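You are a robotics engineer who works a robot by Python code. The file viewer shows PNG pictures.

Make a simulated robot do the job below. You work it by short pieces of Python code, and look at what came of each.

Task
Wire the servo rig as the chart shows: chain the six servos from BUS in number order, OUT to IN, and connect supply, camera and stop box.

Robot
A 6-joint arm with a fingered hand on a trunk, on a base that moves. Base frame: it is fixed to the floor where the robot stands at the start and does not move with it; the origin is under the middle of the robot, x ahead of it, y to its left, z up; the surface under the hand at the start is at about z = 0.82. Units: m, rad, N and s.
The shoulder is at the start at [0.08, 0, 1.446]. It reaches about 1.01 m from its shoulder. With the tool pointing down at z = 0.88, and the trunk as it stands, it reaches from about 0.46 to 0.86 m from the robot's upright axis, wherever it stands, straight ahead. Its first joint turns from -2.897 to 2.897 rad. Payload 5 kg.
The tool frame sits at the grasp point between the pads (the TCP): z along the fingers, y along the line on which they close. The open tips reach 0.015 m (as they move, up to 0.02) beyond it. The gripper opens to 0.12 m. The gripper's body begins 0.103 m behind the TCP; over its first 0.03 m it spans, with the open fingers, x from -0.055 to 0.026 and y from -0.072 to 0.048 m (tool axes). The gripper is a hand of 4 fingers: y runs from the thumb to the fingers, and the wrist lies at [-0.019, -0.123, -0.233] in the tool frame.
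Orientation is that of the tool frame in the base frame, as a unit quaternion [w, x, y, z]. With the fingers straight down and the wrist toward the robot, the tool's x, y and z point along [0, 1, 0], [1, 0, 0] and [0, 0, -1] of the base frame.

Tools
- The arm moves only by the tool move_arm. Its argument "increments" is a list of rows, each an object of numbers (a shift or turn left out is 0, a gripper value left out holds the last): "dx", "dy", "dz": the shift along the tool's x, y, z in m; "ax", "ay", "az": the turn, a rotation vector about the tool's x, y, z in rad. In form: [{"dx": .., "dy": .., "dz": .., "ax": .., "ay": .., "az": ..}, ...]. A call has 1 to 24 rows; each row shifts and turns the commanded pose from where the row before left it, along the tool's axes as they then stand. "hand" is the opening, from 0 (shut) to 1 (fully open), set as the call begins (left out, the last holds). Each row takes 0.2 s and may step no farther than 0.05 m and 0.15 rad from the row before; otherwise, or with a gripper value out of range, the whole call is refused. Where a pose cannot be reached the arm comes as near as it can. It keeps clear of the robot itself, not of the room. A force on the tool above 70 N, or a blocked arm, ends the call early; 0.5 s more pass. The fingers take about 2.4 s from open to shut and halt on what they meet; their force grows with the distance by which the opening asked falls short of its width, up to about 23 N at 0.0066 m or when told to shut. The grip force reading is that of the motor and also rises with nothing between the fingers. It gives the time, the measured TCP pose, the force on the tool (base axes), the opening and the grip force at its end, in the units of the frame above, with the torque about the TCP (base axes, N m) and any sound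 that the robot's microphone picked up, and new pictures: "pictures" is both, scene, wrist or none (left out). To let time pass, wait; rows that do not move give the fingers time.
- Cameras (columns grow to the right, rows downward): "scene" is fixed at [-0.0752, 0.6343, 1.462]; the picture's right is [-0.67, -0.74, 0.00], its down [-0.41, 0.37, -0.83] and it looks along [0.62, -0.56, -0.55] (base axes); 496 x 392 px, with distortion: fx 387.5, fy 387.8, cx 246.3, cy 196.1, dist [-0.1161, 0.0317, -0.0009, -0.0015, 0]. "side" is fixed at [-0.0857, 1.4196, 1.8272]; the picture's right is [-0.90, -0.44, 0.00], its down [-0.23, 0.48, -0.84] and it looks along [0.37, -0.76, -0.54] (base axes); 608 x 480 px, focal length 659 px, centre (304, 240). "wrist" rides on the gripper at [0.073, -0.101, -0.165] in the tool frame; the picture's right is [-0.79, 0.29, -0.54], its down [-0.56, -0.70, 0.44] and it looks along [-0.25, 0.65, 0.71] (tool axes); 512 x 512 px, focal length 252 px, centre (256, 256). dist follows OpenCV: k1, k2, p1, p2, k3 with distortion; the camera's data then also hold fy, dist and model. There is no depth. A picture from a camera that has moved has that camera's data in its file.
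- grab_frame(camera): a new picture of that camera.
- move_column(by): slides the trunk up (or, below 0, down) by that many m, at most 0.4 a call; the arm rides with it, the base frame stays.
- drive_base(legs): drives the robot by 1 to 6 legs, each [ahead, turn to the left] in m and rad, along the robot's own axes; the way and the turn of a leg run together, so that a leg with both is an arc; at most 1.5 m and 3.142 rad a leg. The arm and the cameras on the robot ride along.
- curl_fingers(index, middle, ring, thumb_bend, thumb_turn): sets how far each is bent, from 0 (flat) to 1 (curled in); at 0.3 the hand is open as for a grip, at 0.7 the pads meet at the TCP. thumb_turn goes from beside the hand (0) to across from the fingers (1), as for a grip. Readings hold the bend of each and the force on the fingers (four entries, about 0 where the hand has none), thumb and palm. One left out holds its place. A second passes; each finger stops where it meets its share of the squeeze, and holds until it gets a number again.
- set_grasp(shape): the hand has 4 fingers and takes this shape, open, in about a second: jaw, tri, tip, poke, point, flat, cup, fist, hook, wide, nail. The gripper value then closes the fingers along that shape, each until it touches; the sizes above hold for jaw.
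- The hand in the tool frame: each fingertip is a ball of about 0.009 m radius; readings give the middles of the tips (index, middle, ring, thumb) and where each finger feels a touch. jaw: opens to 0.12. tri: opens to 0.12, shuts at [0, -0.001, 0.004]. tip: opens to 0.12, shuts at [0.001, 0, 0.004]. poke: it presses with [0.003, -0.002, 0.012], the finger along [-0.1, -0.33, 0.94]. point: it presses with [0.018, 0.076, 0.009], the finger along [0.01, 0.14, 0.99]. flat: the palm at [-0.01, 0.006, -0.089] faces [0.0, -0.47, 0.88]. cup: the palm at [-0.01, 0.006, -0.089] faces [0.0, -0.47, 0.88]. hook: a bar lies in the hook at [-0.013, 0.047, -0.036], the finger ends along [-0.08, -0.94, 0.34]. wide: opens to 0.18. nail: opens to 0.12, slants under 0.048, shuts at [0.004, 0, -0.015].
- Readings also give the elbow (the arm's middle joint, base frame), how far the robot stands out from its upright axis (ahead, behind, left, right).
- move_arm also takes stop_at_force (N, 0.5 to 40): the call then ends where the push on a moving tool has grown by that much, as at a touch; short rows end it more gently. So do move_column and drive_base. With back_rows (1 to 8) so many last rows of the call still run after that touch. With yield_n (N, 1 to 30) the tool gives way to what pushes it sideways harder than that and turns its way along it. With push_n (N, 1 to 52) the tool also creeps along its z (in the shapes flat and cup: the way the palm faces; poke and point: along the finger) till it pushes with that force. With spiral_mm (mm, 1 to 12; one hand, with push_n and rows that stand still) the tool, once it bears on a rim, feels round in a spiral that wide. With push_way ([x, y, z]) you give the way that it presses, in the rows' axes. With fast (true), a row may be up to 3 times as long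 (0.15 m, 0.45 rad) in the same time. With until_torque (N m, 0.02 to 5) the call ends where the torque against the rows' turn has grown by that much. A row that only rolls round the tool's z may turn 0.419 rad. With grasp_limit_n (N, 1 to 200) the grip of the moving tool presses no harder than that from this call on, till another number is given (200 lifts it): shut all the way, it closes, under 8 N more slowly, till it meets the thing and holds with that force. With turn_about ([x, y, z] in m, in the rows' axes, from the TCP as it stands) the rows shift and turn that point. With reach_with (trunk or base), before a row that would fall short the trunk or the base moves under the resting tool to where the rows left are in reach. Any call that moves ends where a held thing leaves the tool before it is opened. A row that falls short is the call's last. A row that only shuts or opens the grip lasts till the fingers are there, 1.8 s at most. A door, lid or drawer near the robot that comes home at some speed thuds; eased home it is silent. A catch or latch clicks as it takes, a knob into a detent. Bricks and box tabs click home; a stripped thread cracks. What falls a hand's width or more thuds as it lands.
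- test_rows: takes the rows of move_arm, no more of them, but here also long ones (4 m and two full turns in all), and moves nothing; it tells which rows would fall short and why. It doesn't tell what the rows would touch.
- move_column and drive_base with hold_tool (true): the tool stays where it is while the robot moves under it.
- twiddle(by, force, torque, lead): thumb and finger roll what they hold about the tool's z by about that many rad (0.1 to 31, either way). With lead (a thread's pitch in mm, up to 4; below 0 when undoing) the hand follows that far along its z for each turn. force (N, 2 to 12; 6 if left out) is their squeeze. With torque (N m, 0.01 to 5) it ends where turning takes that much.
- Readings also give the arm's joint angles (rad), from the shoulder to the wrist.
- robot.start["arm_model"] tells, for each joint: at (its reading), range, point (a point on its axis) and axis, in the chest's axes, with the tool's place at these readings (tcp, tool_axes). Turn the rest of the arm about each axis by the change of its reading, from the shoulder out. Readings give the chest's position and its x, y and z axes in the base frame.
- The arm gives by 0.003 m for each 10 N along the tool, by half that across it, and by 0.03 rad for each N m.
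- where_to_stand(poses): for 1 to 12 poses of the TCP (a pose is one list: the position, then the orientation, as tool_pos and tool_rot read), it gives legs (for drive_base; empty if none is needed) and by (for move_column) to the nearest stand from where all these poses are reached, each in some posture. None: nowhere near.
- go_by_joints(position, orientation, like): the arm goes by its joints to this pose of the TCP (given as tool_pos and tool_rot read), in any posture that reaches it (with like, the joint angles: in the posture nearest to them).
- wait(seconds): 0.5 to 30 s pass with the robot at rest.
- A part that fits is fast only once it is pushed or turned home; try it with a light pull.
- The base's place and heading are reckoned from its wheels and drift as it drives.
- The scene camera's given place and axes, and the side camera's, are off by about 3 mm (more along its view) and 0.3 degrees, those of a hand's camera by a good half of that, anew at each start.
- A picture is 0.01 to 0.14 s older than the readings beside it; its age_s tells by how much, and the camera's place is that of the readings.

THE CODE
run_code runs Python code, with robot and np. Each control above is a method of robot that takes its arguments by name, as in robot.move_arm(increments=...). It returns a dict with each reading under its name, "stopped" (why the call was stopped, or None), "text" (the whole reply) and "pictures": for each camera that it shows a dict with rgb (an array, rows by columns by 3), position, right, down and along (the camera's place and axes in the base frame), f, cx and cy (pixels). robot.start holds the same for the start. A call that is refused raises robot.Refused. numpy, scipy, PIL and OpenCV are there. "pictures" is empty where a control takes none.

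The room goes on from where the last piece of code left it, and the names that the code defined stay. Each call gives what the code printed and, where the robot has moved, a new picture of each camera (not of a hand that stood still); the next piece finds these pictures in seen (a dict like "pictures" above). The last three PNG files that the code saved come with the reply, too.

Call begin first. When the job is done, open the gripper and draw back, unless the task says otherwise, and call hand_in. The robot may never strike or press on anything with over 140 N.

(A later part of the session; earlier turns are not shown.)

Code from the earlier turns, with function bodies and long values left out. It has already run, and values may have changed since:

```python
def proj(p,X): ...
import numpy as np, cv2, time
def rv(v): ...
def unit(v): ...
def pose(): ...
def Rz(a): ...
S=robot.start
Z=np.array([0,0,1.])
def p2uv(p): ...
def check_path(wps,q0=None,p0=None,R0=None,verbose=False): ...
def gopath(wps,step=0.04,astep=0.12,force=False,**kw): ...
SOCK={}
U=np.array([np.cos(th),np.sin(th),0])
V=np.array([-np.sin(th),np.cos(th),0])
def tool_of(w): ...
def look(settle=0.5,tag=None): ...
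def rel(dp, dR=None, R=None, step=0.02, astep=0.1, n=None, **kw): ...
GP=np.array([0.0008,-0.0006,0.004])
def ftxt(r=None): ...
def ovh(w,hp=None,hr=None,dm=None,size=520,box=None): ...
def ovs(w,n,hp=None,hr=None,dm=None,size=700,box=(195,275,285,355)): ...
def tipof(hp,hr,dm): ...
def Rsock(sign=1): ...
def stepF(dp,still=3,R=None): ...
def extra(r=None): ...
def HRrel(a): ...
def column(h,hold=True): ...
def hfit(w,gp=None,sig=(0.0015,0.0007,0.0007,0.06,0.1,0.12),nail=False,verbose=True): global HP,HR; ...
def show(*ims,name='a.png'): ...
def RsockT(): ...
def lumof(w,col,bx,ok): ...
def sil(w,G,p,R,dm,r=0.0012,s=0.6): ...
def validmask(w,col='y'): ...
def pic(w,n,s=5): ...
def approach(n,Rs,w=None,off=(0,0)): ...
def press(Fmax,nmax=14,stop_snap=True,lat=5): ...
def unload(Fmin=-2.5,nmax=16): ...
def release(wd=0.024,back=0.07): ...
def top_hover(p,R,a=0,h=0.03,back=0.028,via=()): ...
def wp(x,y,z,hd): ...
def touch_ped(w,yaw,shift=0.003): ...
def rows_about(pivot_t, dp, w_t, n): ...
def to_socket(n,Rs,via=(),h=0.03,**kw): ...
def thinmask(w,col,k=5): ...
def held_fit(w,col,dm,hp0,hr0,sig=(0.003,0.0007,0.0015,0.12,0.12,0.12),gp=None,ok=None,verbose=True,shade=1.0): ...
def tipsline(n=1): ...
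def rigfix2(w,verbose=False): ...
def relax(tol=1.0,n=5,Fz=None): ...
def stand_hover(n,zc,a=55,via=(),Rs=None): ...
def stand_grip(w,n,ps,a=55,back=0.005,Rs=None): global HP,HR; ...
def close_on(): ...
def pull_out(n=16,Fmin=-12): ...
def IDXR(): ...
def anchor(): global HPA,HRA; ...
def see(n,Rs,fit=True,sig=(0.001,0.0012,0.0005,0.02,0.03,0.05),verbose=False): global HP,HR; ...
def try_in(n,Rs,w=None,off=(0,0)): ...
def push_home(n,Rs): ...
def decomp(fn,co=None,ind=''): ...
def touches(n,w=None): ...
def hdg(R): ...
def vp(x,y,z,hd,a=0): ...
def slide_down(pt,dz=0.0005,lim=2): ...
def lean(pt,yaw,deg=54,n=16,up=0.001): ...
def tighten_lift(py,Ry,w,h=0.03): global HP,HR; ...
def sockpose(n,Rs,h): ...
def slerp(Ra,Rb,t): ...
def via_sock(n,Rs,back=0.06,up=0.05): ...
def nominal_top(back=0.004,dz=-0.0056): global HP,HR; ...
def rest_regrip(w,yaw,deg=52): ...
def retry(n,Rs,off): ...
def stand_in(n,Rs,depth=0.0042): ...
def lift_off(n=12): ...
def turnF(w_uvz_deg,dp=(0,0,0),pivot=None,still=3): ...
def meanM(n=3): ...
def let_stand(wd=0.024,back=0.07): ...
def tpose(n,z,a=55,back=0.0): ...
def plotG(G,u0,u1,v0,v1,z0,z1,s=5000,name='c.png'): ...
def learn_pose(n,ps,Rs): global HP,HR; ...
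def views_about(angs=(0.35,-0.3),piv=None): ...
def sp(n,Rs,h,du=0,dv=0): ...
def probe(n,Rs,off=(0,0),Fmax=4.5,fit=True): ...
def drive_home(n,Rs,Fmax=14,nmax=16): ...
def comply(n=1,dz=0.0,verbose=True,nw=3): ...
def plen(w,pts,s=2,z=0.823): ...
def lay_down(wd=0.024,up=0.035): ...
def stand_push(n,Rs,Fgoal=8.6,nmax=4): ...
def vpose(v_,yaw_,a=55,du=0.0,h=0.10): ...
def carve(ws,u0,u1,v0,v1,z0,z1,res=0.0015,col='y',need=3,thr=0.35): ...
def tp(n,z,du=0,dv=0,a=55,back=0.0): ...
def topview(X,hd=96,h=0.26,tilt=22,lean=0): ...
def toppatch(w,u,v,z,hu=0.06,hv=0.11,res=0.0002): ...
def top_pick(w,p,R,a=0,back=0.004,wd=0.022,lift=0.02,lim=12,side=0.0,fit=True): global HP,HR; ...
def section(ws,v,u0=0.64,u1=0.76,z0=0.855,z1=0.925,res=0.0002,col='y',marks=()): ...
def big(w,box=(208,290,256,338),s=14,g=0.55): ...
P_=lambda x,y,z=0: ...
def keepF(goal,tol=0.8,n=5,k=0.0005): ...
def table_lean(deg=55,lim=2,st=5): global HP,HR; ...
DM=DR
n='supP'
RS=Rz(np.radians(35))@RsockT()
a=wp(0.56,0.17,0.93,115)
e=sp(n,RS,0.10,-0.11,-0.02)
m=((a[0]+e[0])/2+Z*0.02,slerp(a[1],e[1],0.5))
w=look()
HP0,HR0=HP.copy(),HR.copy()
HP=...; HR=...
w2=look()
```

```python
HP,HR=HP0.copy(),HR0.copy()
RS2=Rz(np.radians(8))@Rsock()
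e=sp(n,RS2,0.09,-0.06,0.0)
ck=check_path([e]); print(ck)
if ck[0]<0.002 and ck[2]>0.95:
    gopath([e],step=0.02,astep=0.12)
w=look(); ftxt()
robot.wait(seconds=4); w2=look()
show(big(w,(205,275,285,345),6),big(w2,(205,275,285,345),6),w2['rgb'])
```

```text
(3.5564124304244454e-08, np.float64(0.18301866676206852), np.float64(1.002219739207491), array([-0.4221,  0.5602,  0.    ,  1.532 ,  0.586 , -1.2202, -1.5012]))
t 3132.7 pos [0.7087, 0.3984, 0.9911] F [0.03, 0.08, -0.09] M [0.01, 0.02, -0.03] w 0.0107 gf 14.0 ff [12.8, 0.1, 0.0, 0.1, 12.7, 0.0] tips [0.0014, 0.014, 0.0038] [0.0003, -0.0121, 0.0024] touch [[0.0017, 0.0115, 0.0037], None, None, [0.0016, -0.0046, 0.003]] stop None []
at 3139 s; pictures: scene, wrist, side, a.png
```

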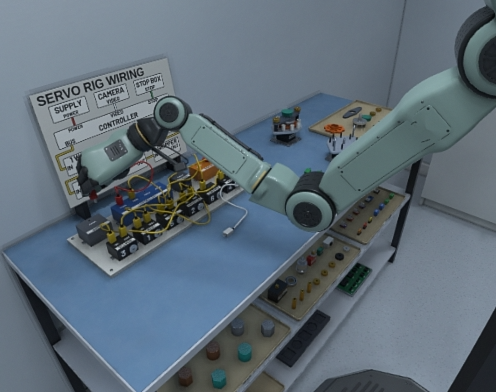

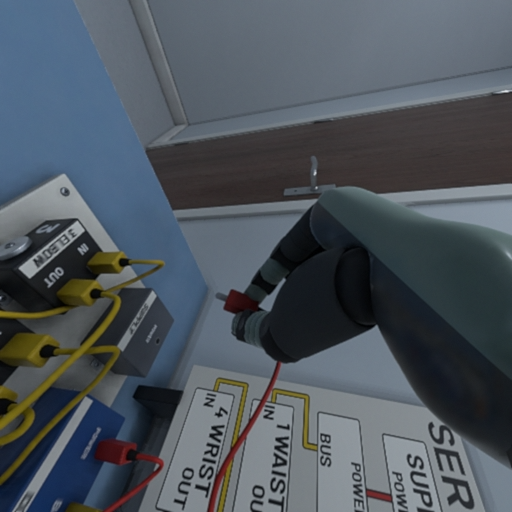

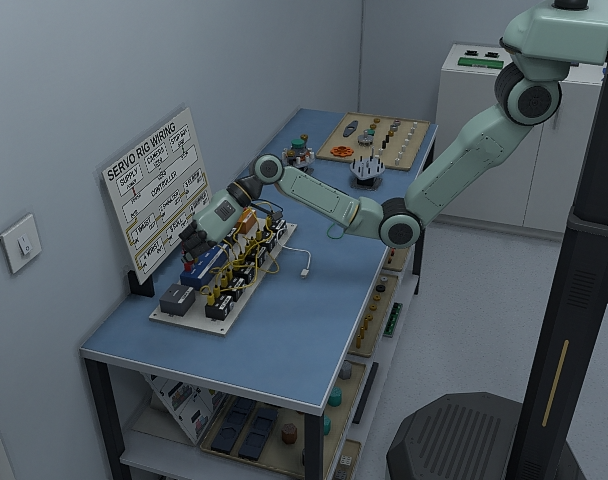

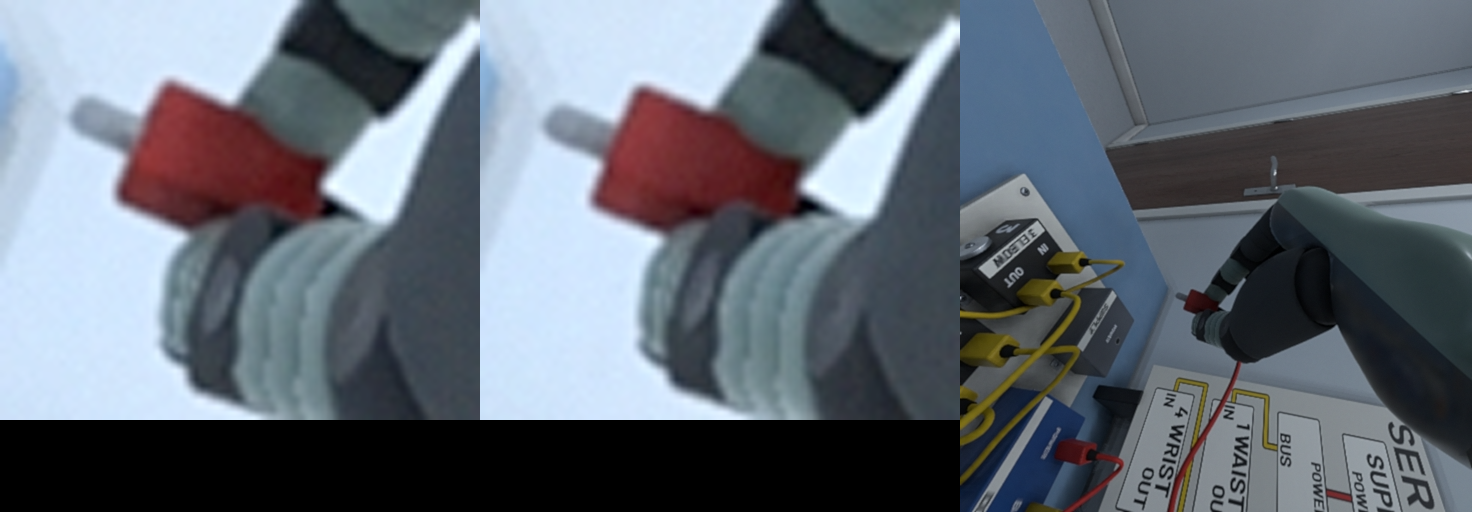

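```python
def arel(): return np.degrees(np.arctan2(HR[2,0],HR[0,0]))
def setpitch(a,off=None):
    global HP,HR
    if off is None: off=HR.T@(HP-GP)
    d=np.radians(a-arel()); Rr_=rv([0,-d,0]); HR=Rr_@HR; HP=GP+HR@off
def track(w,verbose=True):
    hfit(w,sig=(0.002,0.0005,0.002,0.03,0.2,0.03),verbose=False)
    if verbose: print('t %.0f a_rel %.1f'%(S['time'] if 'time' in S else 0,arel()),(HR.T@(HP-GP)*1000).round(1),HR[:,1].round(2))
decomp(held_fit)
RS3=Rz(np.radians(30))@Rsock()
e=sp(n,RS3,0.09,-0.06,0.0)
ck=check_path([e]); print(ck)
if ck[0]<0.002 and ck[2]>0.95:
    gopath([e],step=0.02,astep=0.12)
setpitch(15,np.array([0.0065,-0.0005,0.0005]))
ims=[]
for k in range(3):
    w=look(); track(w); ims.append(ovh(w,dm=DM,size=400,box=(205,275,285,345)))
    if k<2: robot.wait(seconds=4)
show(*ims)
```

```text
def held_fit (w, col, dm, hp0, hr0, sig=(0.003, 0.0007, 0.0015, 0.12, 0.12, 0.12), gp=None, ok=None, verbose=True, shade=1.0)
  if(gp)NOT_N>L52; >L54; L52: L54: gp=gp; _=tool_of(w); p=_0; R=_1; bx=boxof(w,(p+(R@hp0)),0.016); G=grid(bx); sl=np.s_[((bx[1],bx[3]),(bx[0],bx[2]))]; M=linmask(w['rgb'],col)[sl]; ok=(1-thinmask(w,col).astype(np.float32)); ok[((None,None),(XCUT,None))]=0; ok=ok[sl]; zn=ZONE.copy(); ci=proj(w,(p+(R@np.array(S['fingertips'][0])))); cv2.circle(zn,(int(round(ci[0])),int(round(ci[1]))),IDXR(),1,-1); zone=(zn[sl]>0); sig=np.array(sig); _=lumof(w,col,bx,ok); Lum=_0; wt=_1; tip0=tipof(hp0,hr0,dm); rayd=unit((tip0-TC)); mk=<fn>; f=<fn>; x=np.zeros(6); L922: for((2, 0))>L1296; s=it; _=mk(x); hp=_0; hr=_1; m0=(sil(w,G,(p+(R@hp)),(R@hr),dm,r=0.001)[0]>0.3).astype(np.uint8); if(s)FALSE>L1148; >L1150; L1148: L1150: ok=(cv2.dilate*m0(np.ones,(11, 11)((5, 5),np.uint8))); if(s)TRUE>L1226; wt=(wt*m0); L1226: _=(f,s)(<fn>,x,(([0.0001]*3)+([0.01]*3)),12); x=_0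; r=_1; >L922; L1296: if(verbose)FALSE>L1472; print('held mm',(x[None:3]*1000).round(2),'deg',np.degrees(x[3:None]).round(1),('cost %.0f'%(r@r))); L1472: return mk(x);
(2.1501384297715104e-12, np.float64(0.1462903531965738), np.float64(1.032652204712682), array([-0.3272,  0.6973,  0.    ,  1.2796,  0.9036, -1.43  , -1.9038]))
t 3144 a_rel 17.6 [ 7.8 -1.4  2.3] [-0.14 -0.99  0.09]
t 3149 a_rel 18.0 [ 7.8 -1.8  2.3] [-0.16 -0.98  0.12]
t 3154 a_rel 17.6 [ 7.8 -2.   2. ] [-0.17 -0.97  0.15]
at 3154 s; pictures: scene, wrist, side, a.png
```

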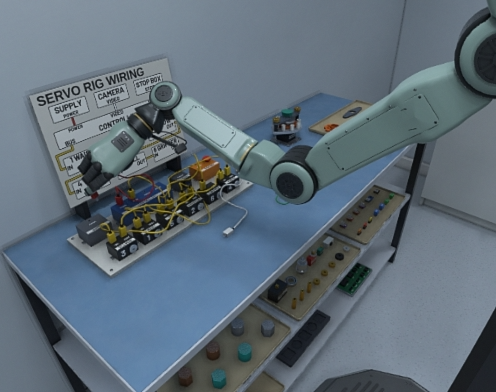

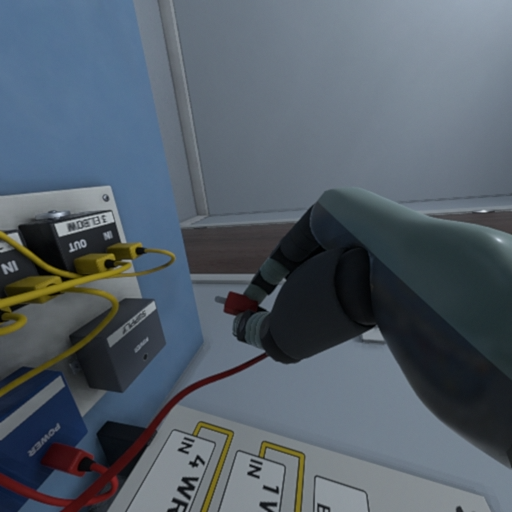

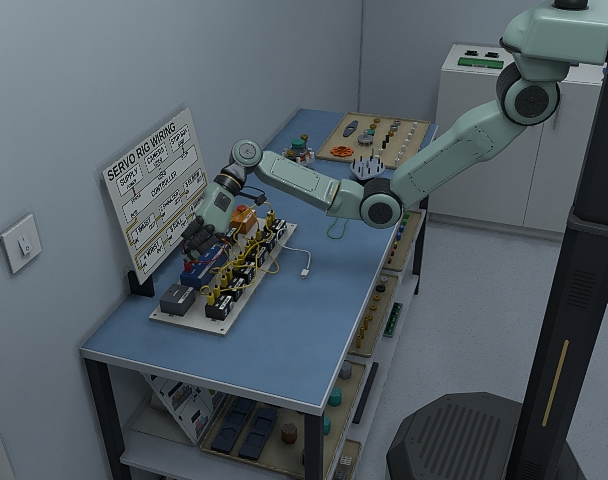

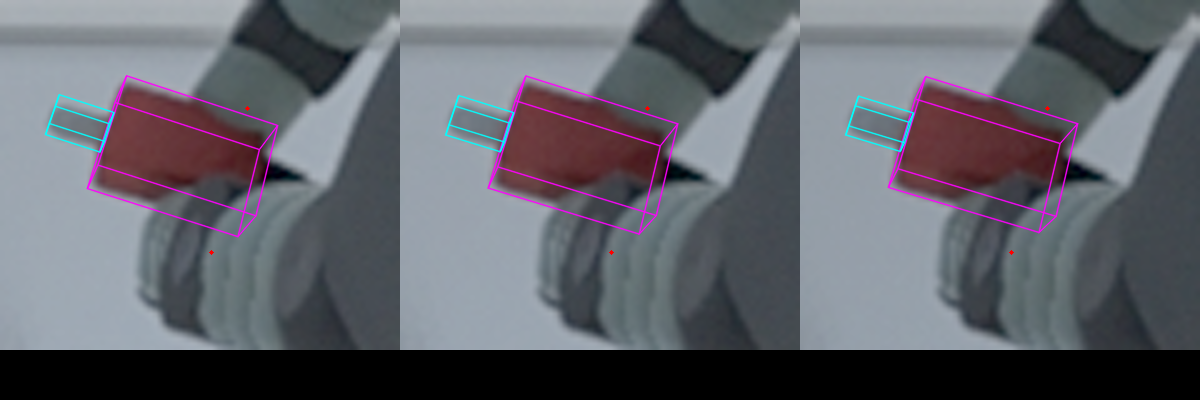

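```python
decomp(HRrel); decomp(tipof); decomp(sockpose); decomp(rigfix2); decomp(stepF); decomp(turnF)
HR=HRrel(np.radians(18)); HP=GP+HR@np.array([0.0075,-0.0005,0.002])
hfit(w,sig=(0.002,0.0003,0.002,0.01,0.2,0.01)); print(arel(),(HR.T@(HP-GP)*1000).round(1)); anchor()
RS=Rz(np.radians(17))@Rsock()
Rt=RS@HRrel(np.radians(47)).T
tip=tipof(HP,HR,DM)
e1=(SOCK[n]+Z*0.05-U*0.01-Rt@tip,Rt); e2=(SOCK[n]+Z*0.010-Rt@tip,Rt)
print(check_path([e1,e2]))
gopath([e1,e2],step=0.012,astep=0.1,stop_at_force=3)
w,t,e=see(n,RS,fit=False)
show(pic(w,n,5),w['rgb'])
```

```text
def HRrel (a)
  s=np.sin(a); c=np.cos(a); return np.array([[c,0,s],(0, -1, 0),[s,0,-c]]);
def tipof (hp, hr, dm)
  return (hp+(hr[((None,None),0)]*((dm[0]/2)+dm[3])));
def sockpose (n, Rs, h)
  Ri=(Rs@HR.T); return (((SOCK[n]+(Z*h))-(Ri@tipof(HP,HR,DM))),Ri);
def rigfix2 (w, verbose=False)
  L24: for(names)>L60; n=it; if((n not in DONE))TRUE>L52; >L24; L52: >L24; L60: nn=[]; n=n; _=rigfix(w,nn,minq=0.3,verbose=verbose); o=_0; k=_1; return (o,k); n=?;
def stepF (dp, still=3, R=None)
  if(R)NOT_N>L34; >L36; L34: L36: R=R; d=(R.T@np.array(dp,float)); r=upd(robot.move_arm(increments=([dict(dx=float(d[0]),dy=float(d[1]),dz=float(d[2]))]+([{}]*still)))); return p2uv(np.array(r['mean force']));
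def turnF (w_uvz_deg, dp=(0, 0, 0), pivot=None, still=3)
  _=pose(); p=_0; R=_1; wv=(((np.radians(w_uvz_deg[0])*U)+(np.radians(w_uvz_deg[1])*V))+(np.radians(w_uvz_deg[2])*Z)); if(pivot)NOT_N>L272; >L274; L272: L274: piv=pivot; r=upd(robot.move_arm(increments=(rows_about(piv,dp,(R.T@wv),2)+([{}]*still)))); return p2uv(np.array(r['mean force']));
held mm [-0.04  0.44  1.74] deg [-0.1  4.4  0.8] cost 192
22.427709951559592 [ 7.3 -0.1  3.7]
(9.993029167729674e-09, np.float64(0.17435455793921883), np.float64(1.0513517198699764), array([-0.3718,  0.8275,  0.    ,  0.8308,  0.7894, -1.0963, -2.0554]))
tip-socket uvz mm [-1.57 -0.95 10.14] tilt about u,v,z deg [-7.7 23.1  0.7]
at 3160 s; pictures: scene, wrist, side, a.png
```

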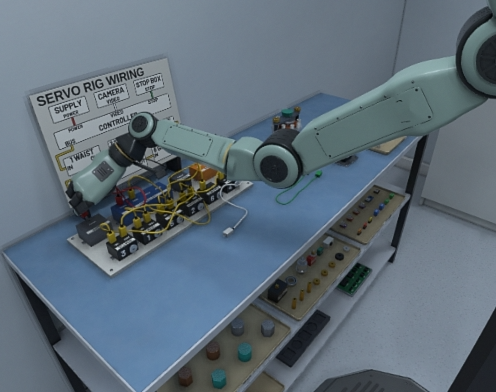

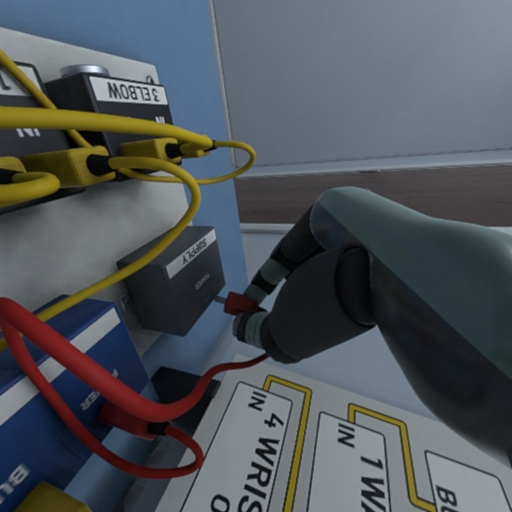

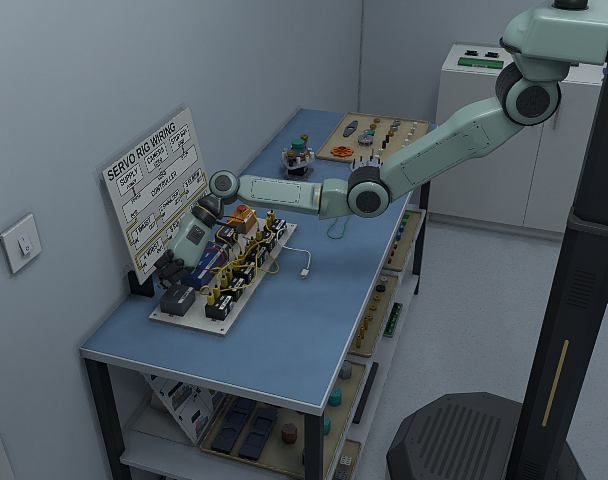

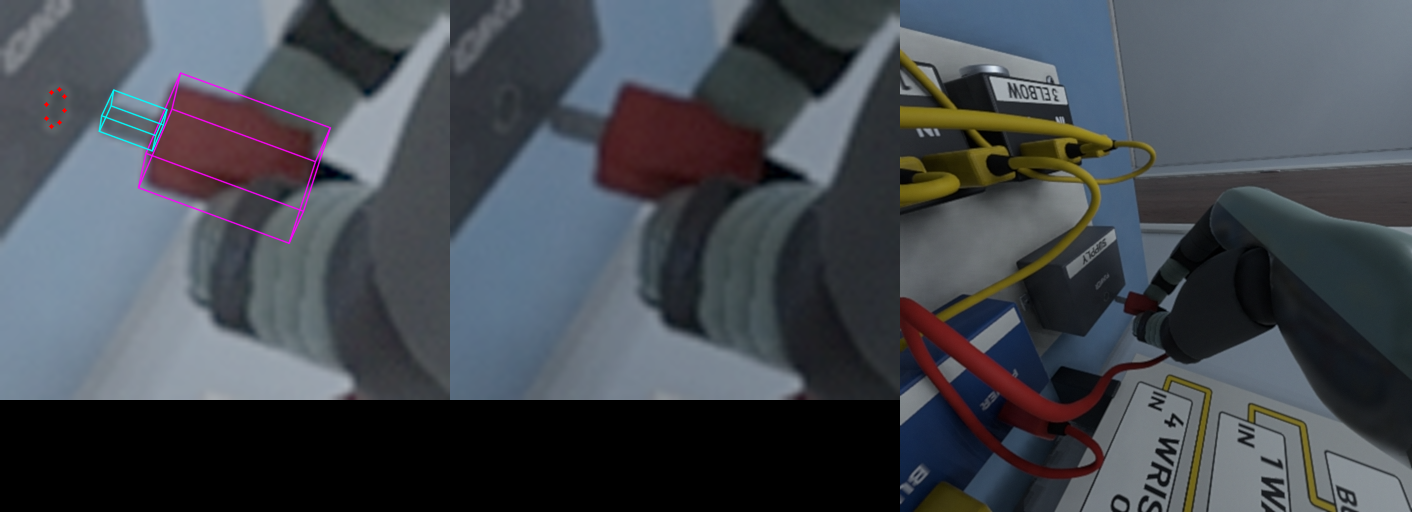

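```python
def tip_from_px(w,px,py_,ytool=-0.0005):
    p,R=tool_of(w)
    d=np.array(w['right'])*(px-w['cx'])/w['f']+np.array(w['down'])*(py_-w['cy'])/w['f']+np.array(w['along'])
    o=R.T@(np.array(w['position'])-p); d=R.T@d
    s=(ytool-o[1])/d[1]
    return o+s*d
decomp(proj)
im=big(w,(198,284,238,314),24)
print(proj(w,SOCK[n]))
p,R=tool_of(w)
for px in [(215.4,298.6)]:
    tt=tip_from_px(w,*px); print(tt,tipof(HP,HR,DM),np.linalg.norm(tt-GP), p2uv(p+R@tt-SOCK[n])*1000, proj(w,p+R@tt))
show(im)
```

```text
def proj (p, X)
  X=np.asarray(X,float); d=(X-p['position']); x=(d@p['right']); y=(d@p['down']); z=(d@p['along']); z=np.where((z<0.0001),0.0001,z); x=(x/z); y=(y/z); if(('dist' in p))FALSE>L402; if(p['dist'])NONE>L402; _=p['dist']; k1=_0; k2=_1; p1=_2; p2=_3; k3=_4; r2=((x*x)+(y*y)); rr=(((1+(k1*r2))+(k2*(r2**2)))+(k3*(r2**3))); y=(((y*rr)+(p1*(r2+((2*y)*y))))+(((2*p2)*x)*y)); x=(((x*rr)+(((2*p1)*x)*y))+(p2*(r2+((2*x)*x)))); L402: return np.stack([((p['f']*x)+p['cx']),((p.get('fy',p['f'])*y)+p['cy'])],-1);
[205.703 296.127]
[ 0.0277 -0.0005  0.0154] [ 0.029  -0.001   0.0116] 0.02918088155411079 [1.7017 0.5523 8.303 ] [215.4 298.6]
at 3160 s; pictures: a.png
```

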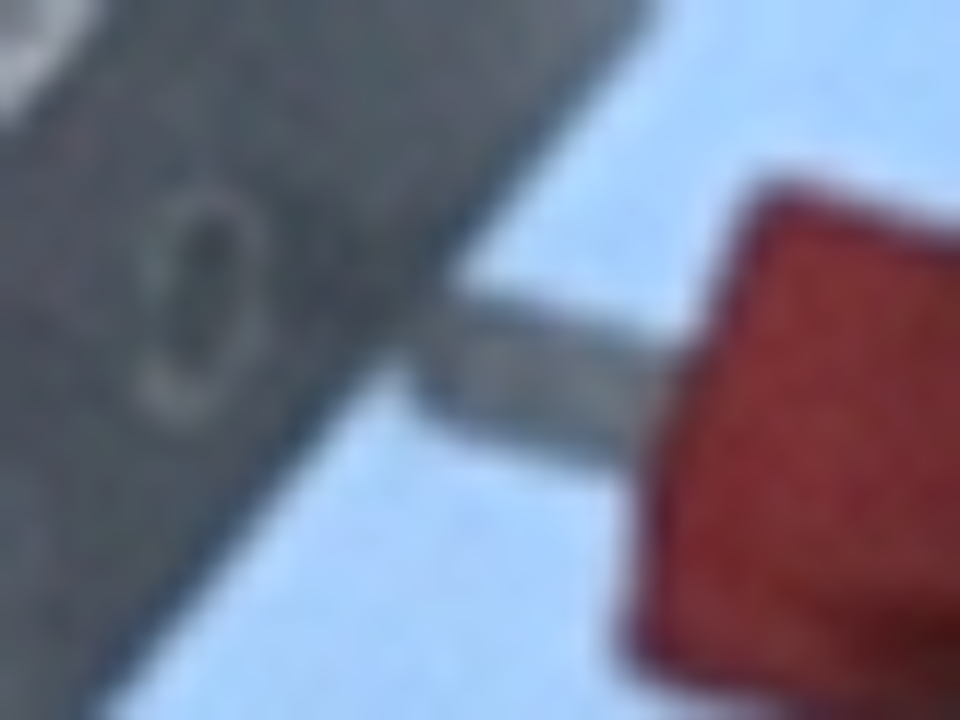

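```python
def settip(tt,zoff=0.0):
    global HP,HR
    d=tt-GP; L=np.hypot(d[0],d[2])
    a=np.arctan2(d[2],d[0])+np.arcsin(zoff/L)
    HR=HRrel(a); HP=tt-HR[:,0]*(DM[0]/2+DM[3]); anchor()
tt=tip_from_px(w,214.4,297.9); settip(tt,0.001); print(arel(),(HR.T@(HP-GP)*1000).round(1))
p,R=tool_of(w); t=p+R@tt-SOCK[n]; print(p2uv(t)*1000)
rel(np.array([-t[0],-t[1],0.003-t[2]]),step=0.003)
w,t,e=see(n,RS,fit=False)
ims=[big(w,(198,280,248,320),10)]
log=[]
for i in range(7):
    F=stepF((0,0,-0.001)); log.append(F.round(1).tolist())
    if F[2]>1.0: break
print(log)
w,t,e=see(n,RS,fit=False)
ims.append(big(w,(198,280,248,320),10))
show(*ims)
```

```text
23.937907180592216 [ 8.4 -0.1  1. ]
[0.9183 0.3113 7.6787]
tip-socket uvz mm [ 0.81 -0.95  3.21] tilt about u,v,z deg [-6.6 22.   0.3]
[[0.2, 0.2, -0.2], [0.1, 0.0, 0.5], [0.6, 0.3, 1.1]]
tip-socket uvz mm [ 0.88 -0.26  1.02] tilt about u,v,z deg [-6.5 22.   0.3]
at 3164 s; pictures: scene, wrist, side, a.png
```

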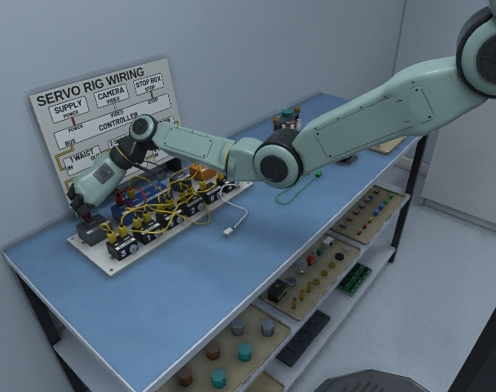

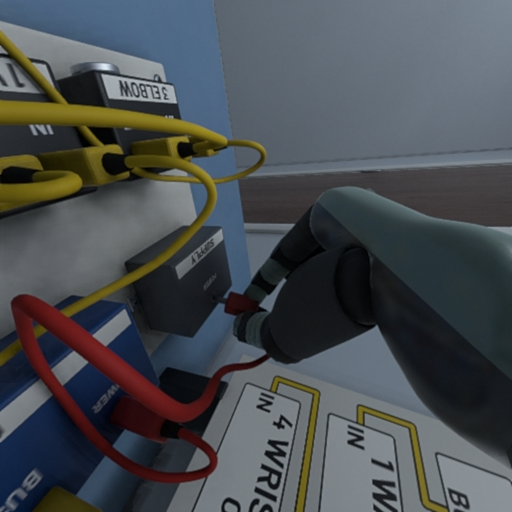

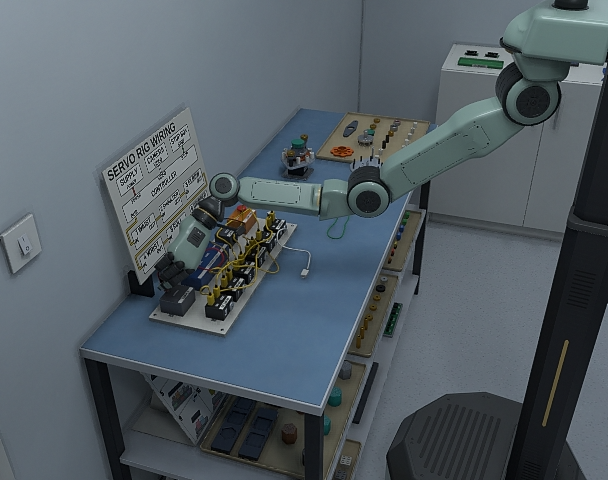

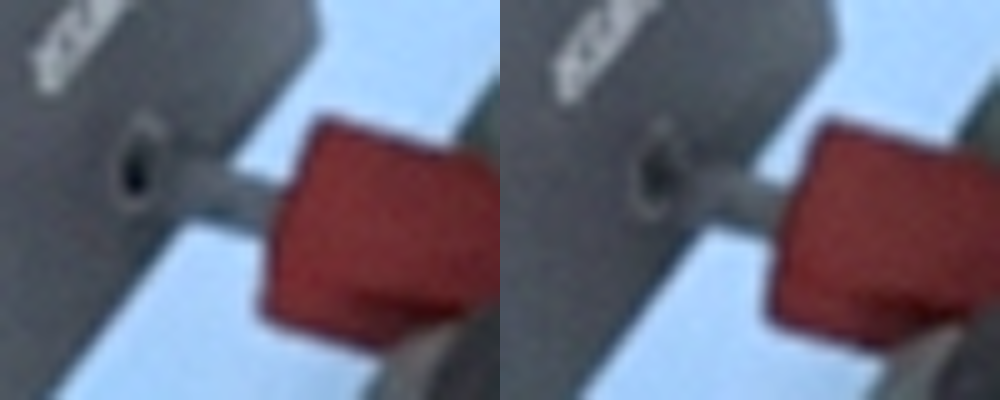

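```python
hd_=RS[:,2]
def drag(k,Ft=1.5):
    global Fl
    log=[]
    for i in range(k):
        dz=np.clip((Fl[2]-Ft)*0.0004,-0.0005,0.0006)
        Fl=stepF(hd_*0.001+Z*dz); log.append(Fl.round(1).tolist())
        if np.linalg.norm(Fl)>6: break
    print(log)
Fl=F
ims=[]
for j in range(2):
    drag(3)
    w,t,e=see(n,RS,fit=False)
    ims.append(big(w,(198,275,268,325),8))
show(*ims)
```

```text
[[0.6, -0.0, 2.1], [-0.4, 0.3, -0.1], [0.3, 0.3, 0.7]]
tip-socket uvz mm [-2.    0.18 -0.2 ] tilt about u,v,z deg [-6.6 21.9  0.3]
[[-0.2, 0.9, 0.8], [-0.0, 0.7, 1.4], [0.5, 0.9, 1.6]]
tip-socket uvz mm [-4.27 -1.33 -0.18] tilt about u,v,z deg [-6.6 21.8  0.3]
at 3172 s; pictures: scene, wrist, side, a.png
```

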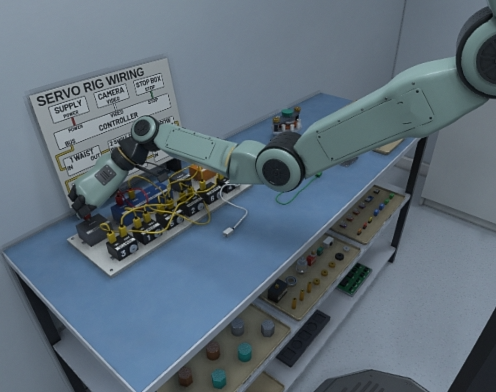

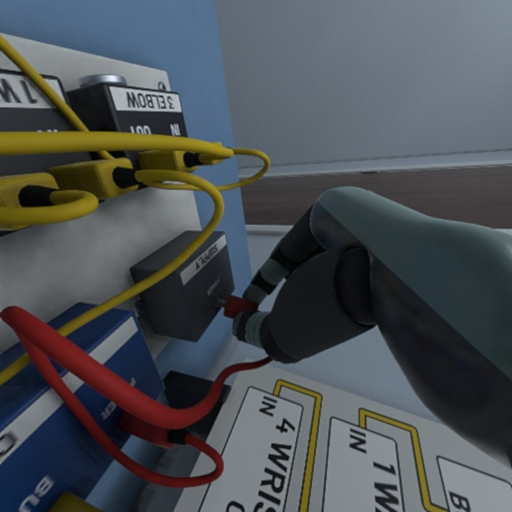

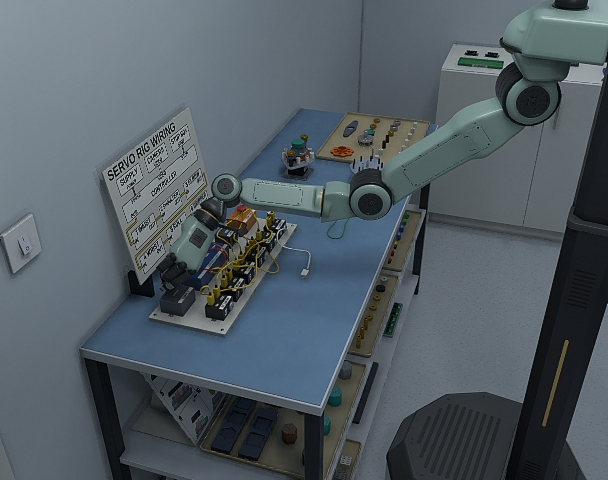

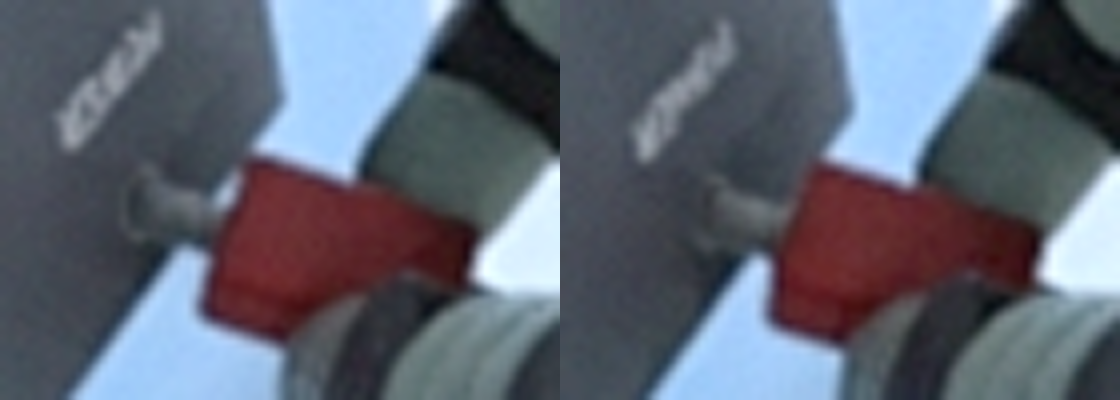

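```python
lat_=np.cross(Z,hd_)
def drag(k,Ft=1.8,st=0.001):
    global Fl
    log=[]
    for i in range(k):
        Fw=U*Fl[0]+V*Fl[1]
        dz=np.clip((Fl[2]-Ft)*0.0004,-0.0005,0.0006)
        dl=np.clip((Fw@lat_)*0.0004,-0.0005,0.0005)
        Fl=stepF(hd_*st+Z*dz+lat_*dl); Fw=U*Fl[0]+V*Fl[1]; log.append(np.round([Fw@hd_,Fw@lat_,Fl[2]],1).tolist())
        if np.linalg.norm(Fl)>6: break
    print(log)
ims=[]
for j in range(2):
    drag(3)
    w,t,e=see(n,RS,fit=False)
    p,R=tool_of(w); print('pinch-socket',(np.array([hd_,lat_,Z])@(p+R@GP-SOCK[n])*1000).round(1))
    ims.append(big(w,(198,275,268,325),8))
show(*ims)
```

```text
[[-1.5, -0.9, 2.6], [-1.5, -0.6, 1.8], [-1.6, -0.8, 1.7]]
tip-socket uvz mm [-7.41 -1.83  0.2 ] tilt about u,v,z deg [-6.4 21.9  0.3]
pinch-socket [-5.  -0.2 27.5]
[[-2.4, -0.5, 1.4], [-2.1, -1.0, 2.3], [-2.3, -0.2, 1.4]]
tip-socket uvz mm [-10.72  -1.64   0.2 ] tilt about u,v,z deg [-6.6 21.8  0.4]
pinch-socket [-1.8 -1.5 27.5]
at 3178 s; pictures: scene, wrist, side, a.png
```

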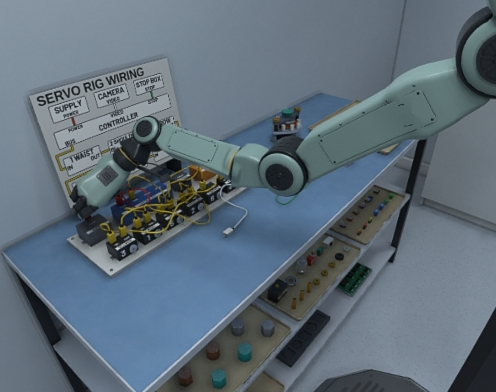

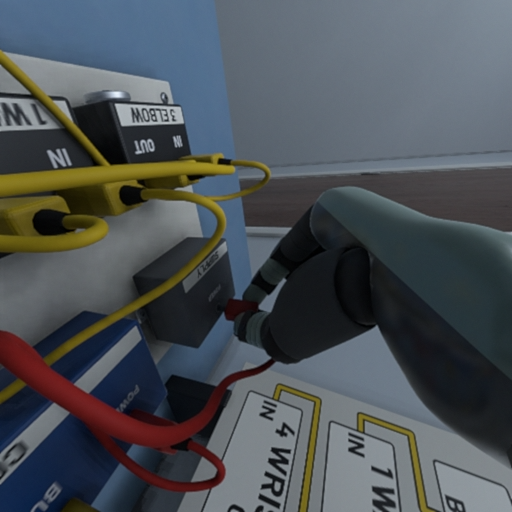

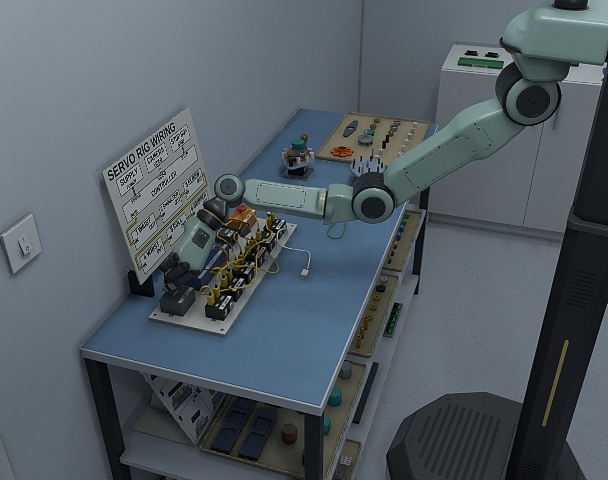

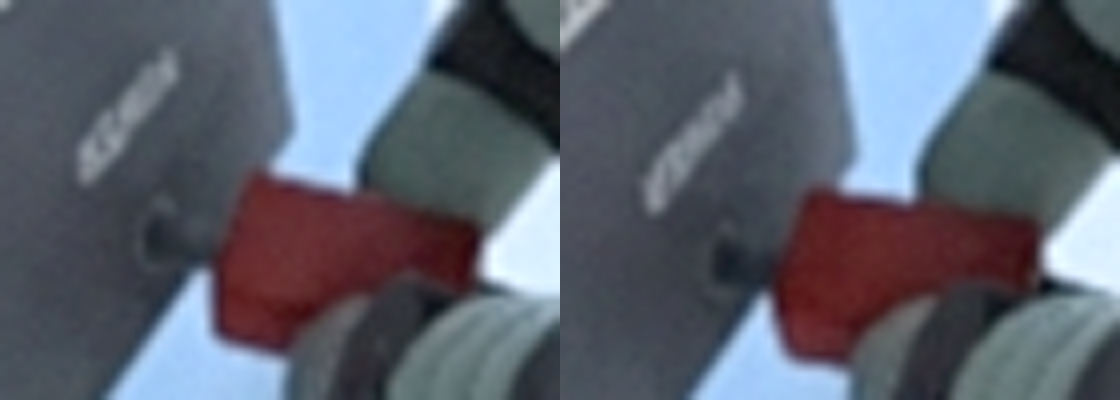

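```python
p,R=tool_of(w)
HR=R.T@RS; HP=R.T@(SOCK[n]+Z*(DM[0]/2+DM[3]-0.002)-p); anchor()
ims=[]
log=[]
for i in range(5):
    Fw=U*Fl[0]+V*Fl[1]
    d=np.clip(Fw*0.00015,-0.0004,0.0004)
    Fl=stepF(d-Z*0.0009); log.append(Fl.round(1).tolist())
    if Fl[2]>6 or extra(): break
print(log,extra())
w,t,e=see(n,RS,fit=False)
p,R=tool_of(w); print('pinch-socket',(np.array([hd_,lat_,Z])@(p+R@GP-SOCK[n])*1000).round(1)); ftxt()
show(big(w,(198,275,268,325),8),ovs(w,n,dm=DM,size=400))
```

```text
[[1.7, 1.4, 2.2], [1.9, 1.3, 3.7], [1.3, 1.0, 4.8], [1.1, 1.0, 4.3], [0.8, 1.0, 5.4]] []
tip-socket uvz mm [ 0.77  0.92 -3.85] tilt about u,v,z deg [ 0. -0. -0.]
pinch-socket [-2.8 -2.1 25.7]
t 3183.4 pos [0.7693, 0.4107, 0.9004] F [0.97, 1.69, 5.83] M [0.05, -0.05, -0.01] w 0.0094 gf 13.5 ff [13.9, 0.0, 0.1, 0.0, 13.7, 0.0] tips [0.0028, 0.014, 0.0051] [-0.0027, -0.0111, 0.0031] touch [[0.0013, 0.0074, 0.0039], None, None, [-0.0009, -0.0084, 0.0031]] stop None []
at 3183 s; pictures: scene, wrist, side, a.png
```

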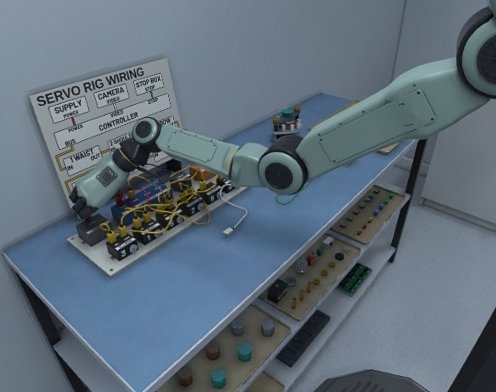

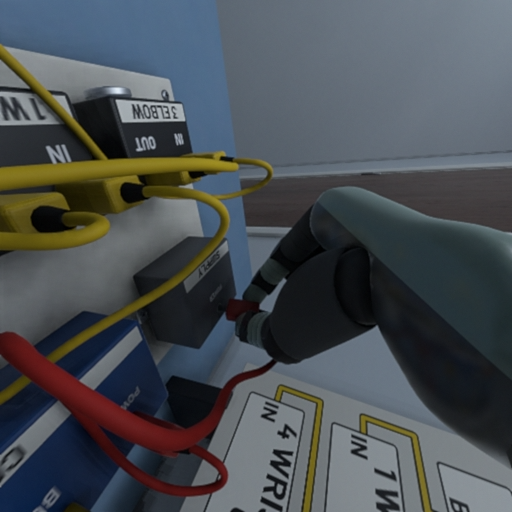

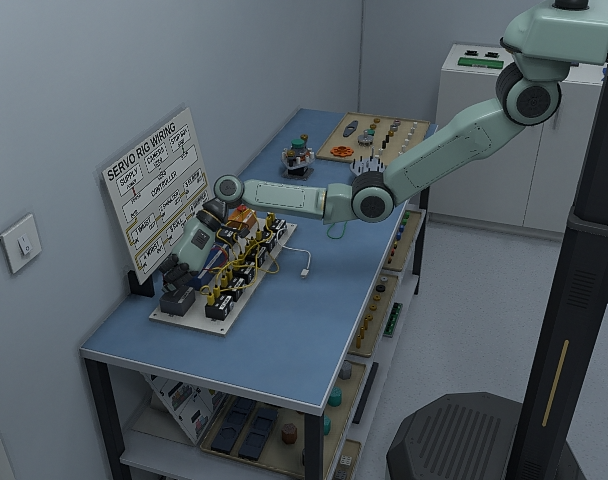

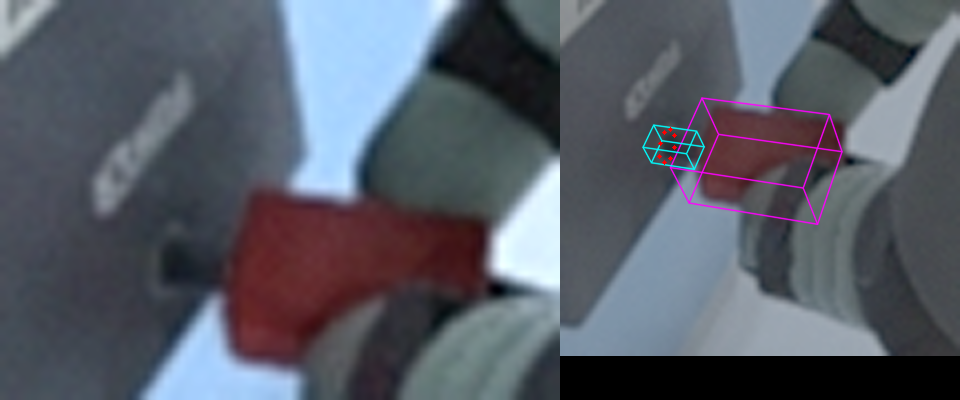

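```python
def pinch_state():
    w,t,e=see(n,RS,fit=False)
    p,R=tool_of(w); ft=np.array(S['fingertips']); mid=(ft[0]+ft[3])/2; ln=R@unit(ft[0]-ft[3])
    print('pinch-socket (hd,lat,z)',(np.array([hd_,lat_,Z])@(p+R@mid-SOCK[n])*1000).round(1),'finger line tilt %.1f'%np.degrees(np.arcsin(ln[2])))
    return w
for i in range(4):
    Fl=stepF(Z*0.0007); print(Fl.round(1))
    if Fl[2]<2.8: break
w=pinch_state()
p,R=tool_of(w); piv=R.T@(SOCK[n]-Z*0.001-p)
axis=np.cross(Z,lat_)   # turning about this moves the top toward +lat
for k in range(4):
    Fl=turnF(p2uv(axis)*2.0,(0,0,0),pivot=piv); print(Fl.round(1))
w=pinch_state(); ftxt()
show(big(w,(198,275,268,325),8))
```

```text
[0.6 1.4 5.5]
[0.9 1.5 4.6]
[0.9 1.7 4.4]
[0.8 0.7 3. ]
tip-socket uvz mm [ 1.13  1.13 -3.66] tilt about u,v,z deg [ 0.   0.1 -0.1]
pinch-socket (hd,lat,z) [-3.3 -3.5 26.3] finger line tilt -10.6
[0.7 1.2 3. ]
[1.3 0.4 3.5]
[0.8 0.3 3.1]
[0.8 0.2 2.2]
tip-socket uvz mm [ 0.72  1.25 -3.38] tilt about u,v,z deg [ 7.2  2.2 -0.2]
pinch-socket (hd,lat,z) [-2.8 -0.3 26.3] finger line tilt -1.6
t 3192.4 pos [0.7703, 0.4074, 0.8999] F [0.74, 0.54, 2.7] M [0.03, 0.0, 0.02] w 0.0095 gf 14.5 ff [13.6, 0.0, 0.0, 0.0, 13.5, 0.1] tips [0.0028, 0.014, 0.0051] [-0.001, -0.0117, 0.0029] touch [[0.0011, 0.0073, 0.0039], None, None, [-0.0005, -0.0079, 0.0031]] stop None []
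at 3192 s; pictures: scene, wrist, side, a.png
```

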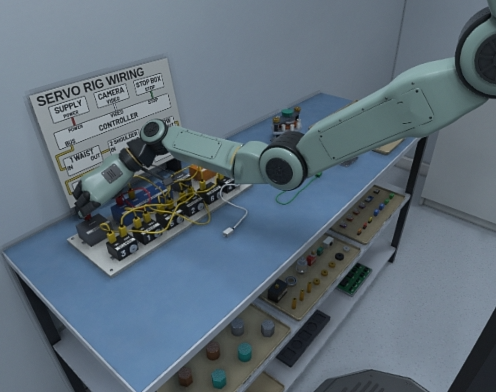

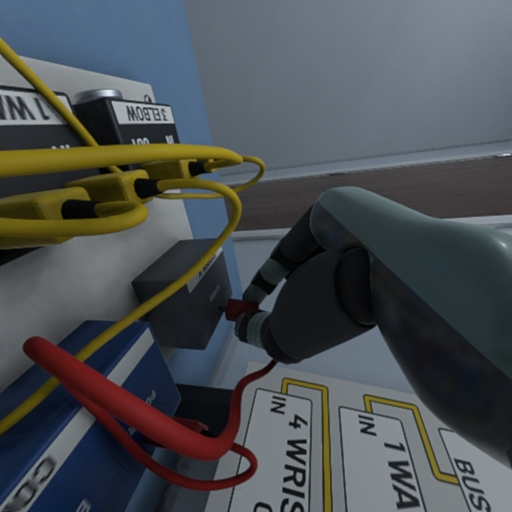

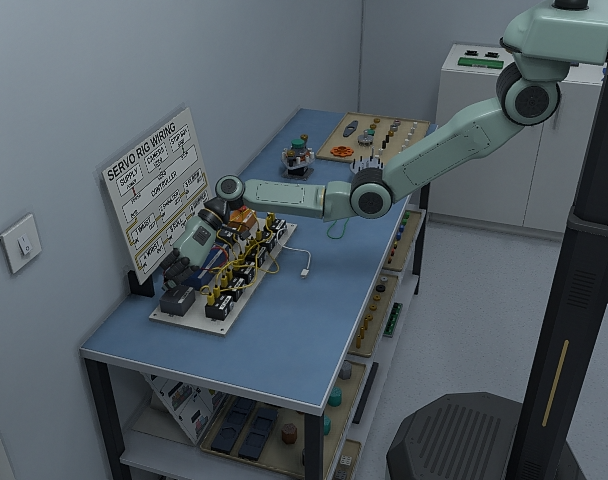

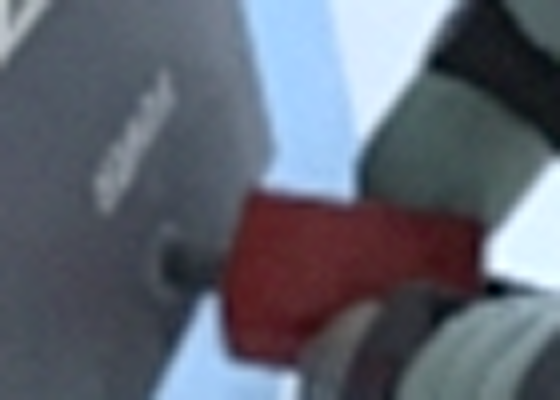

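```python
p,R=tool_of(w); piv=R.T@(SOCK[n]-Z*0.001-p)
axis2=np.cross(Z,hd_)
for k in range(2):
    Fl=turnF(p2uv(axis2)*1.7,(0,0,0),pivot=piv); print(Fl.round(1))
log=[]
for i in range(5):
    Fl=stepF(-Z*0.0009); log.append((Fl.round(1).tolist(),round(S['tool_pos'][2]*1000%100,1)))
    if Fl[2]>5.5 or extra(): break
print(log,extra())
w=pinch_state(); ftxt()
show(big(w,(198,275,268,325),8))
```

```text
[0.9 1.1 2.5]
[0.7 0.4 3.3]
[([0.7, 0.7, 4.4], 0.6), ([1.3, 0.3, 4.7], 0.5), ([0.6, 0.6, 6.0], 99.7)] []
tip-socket uvz mm [ 1.35  2.43 -4.66] tilt about u,v,z deg [ 8.5 -0.9  0.1]
pinch-socket (hd,lat,z) [-2.2 -1.4 25.7] finger line tilt -4.5
t 3197.8 pos [0.7699, 0.4073, 0.8997] F [0.6, 0.47, 6.71] M [0.05, -0.03, -0.02] w 0.0095 gf 14.3 ff [13.6, 0.0, 0.1, 0.0, 13.4, 0.1] tips [0.0028, 0.014, 0.0051] [-0.0021, -0.0109, 0.0023] touch [[0.0009, 0.0079, 0.0041], None, None, [-0.0015, -0.008, 0.0029]] stop None []
at 3198 s; pictures: scene, wrist, side, a.png
```

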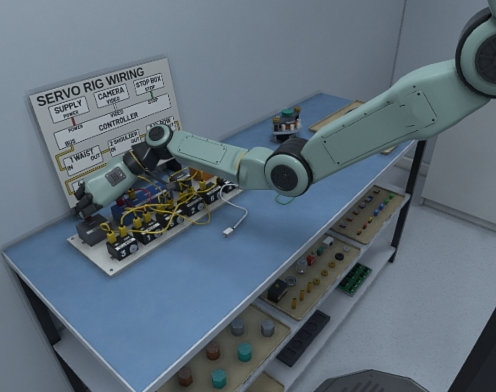

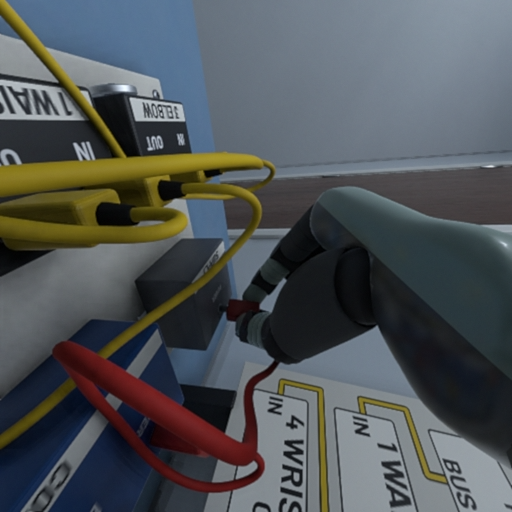

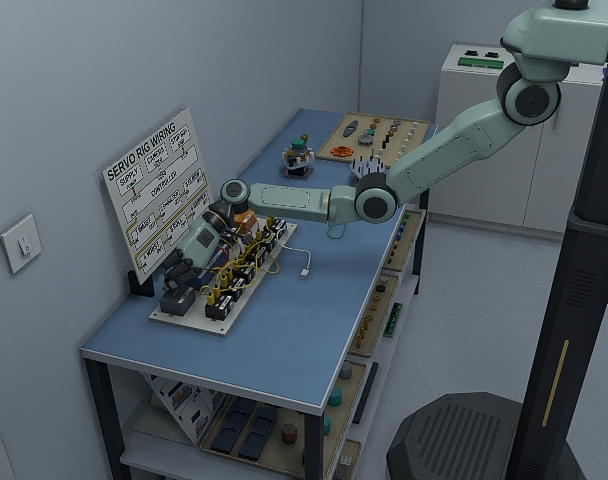

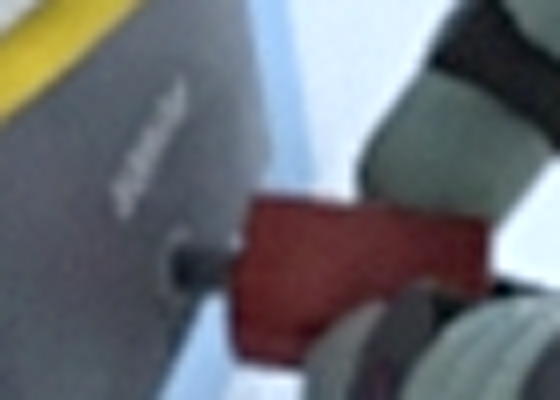

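```python
p,R=tool_of(w); piv=R.T@(SOCK[n]-Z*0.002-p)
Fl=turnF(p2uv(axis)*2.0,(0,0,0),pivot=piv)
log=[]
for i in range(9):
    Fw=U*Fl[0]+V*Fl[1]
    Fl=stepF(-Z*0.0008+np.clip(Fw*0.0001,-0.0003,0.0003)); log.append((Fl.round(1).tolist(),round(S['tool_pos'][2]*1000%100,1)))
    if Fl[2]>11.5 or extra(): break
print(log,extra())
w=pinch_state(); ftxt()
show(big(w,(198,275,268,325),8))
```

```text
[([0.3, 1.3, 6.3], 98.5), ([0.5, 1.4, 7.5], 98.2), ([1.0, 1.3, 8.0], 98.2), ([0.6, 1.1, 9.0], 98.4), ([-0.7, 0.5, 10.1], 97.0), ([-0.4, 0.6, 10.5], 96.7), ([-0.4, 0.3, 4.0], 90.1), ([-1.3, -0.7, 0.4], 89.7)] ['heard: snap']
no rigfix
tip-socket uvz mm [  0.51   2.37 -13.57] tilt about u,v,z deg [10.4 -0.2  0. ]
pinch-socket (hd,lat,z) [-1.3 -0.7 16.1] finger line tilt 0.6
t 3206.9 pos [0.7701, 0.4063, 0.8896] F [-0.54, -0.33, 1.5] M [-0.02, -0.02, -0.02] w 0.0097 gf 13.7 ff [13.7, 0.1, 0.0, 0.1, 13.8, 0.0] tips [0.0028, 0.014, 0.0051] [-0.001, -0.0108, 0.0031] touch [[0.0012, 0.0081, 0.0041], None, None, [-0.0006, -0.0078, 0.0031]] stop None []
at 3207 s; pictures: scene, wrist, side, a.png
```

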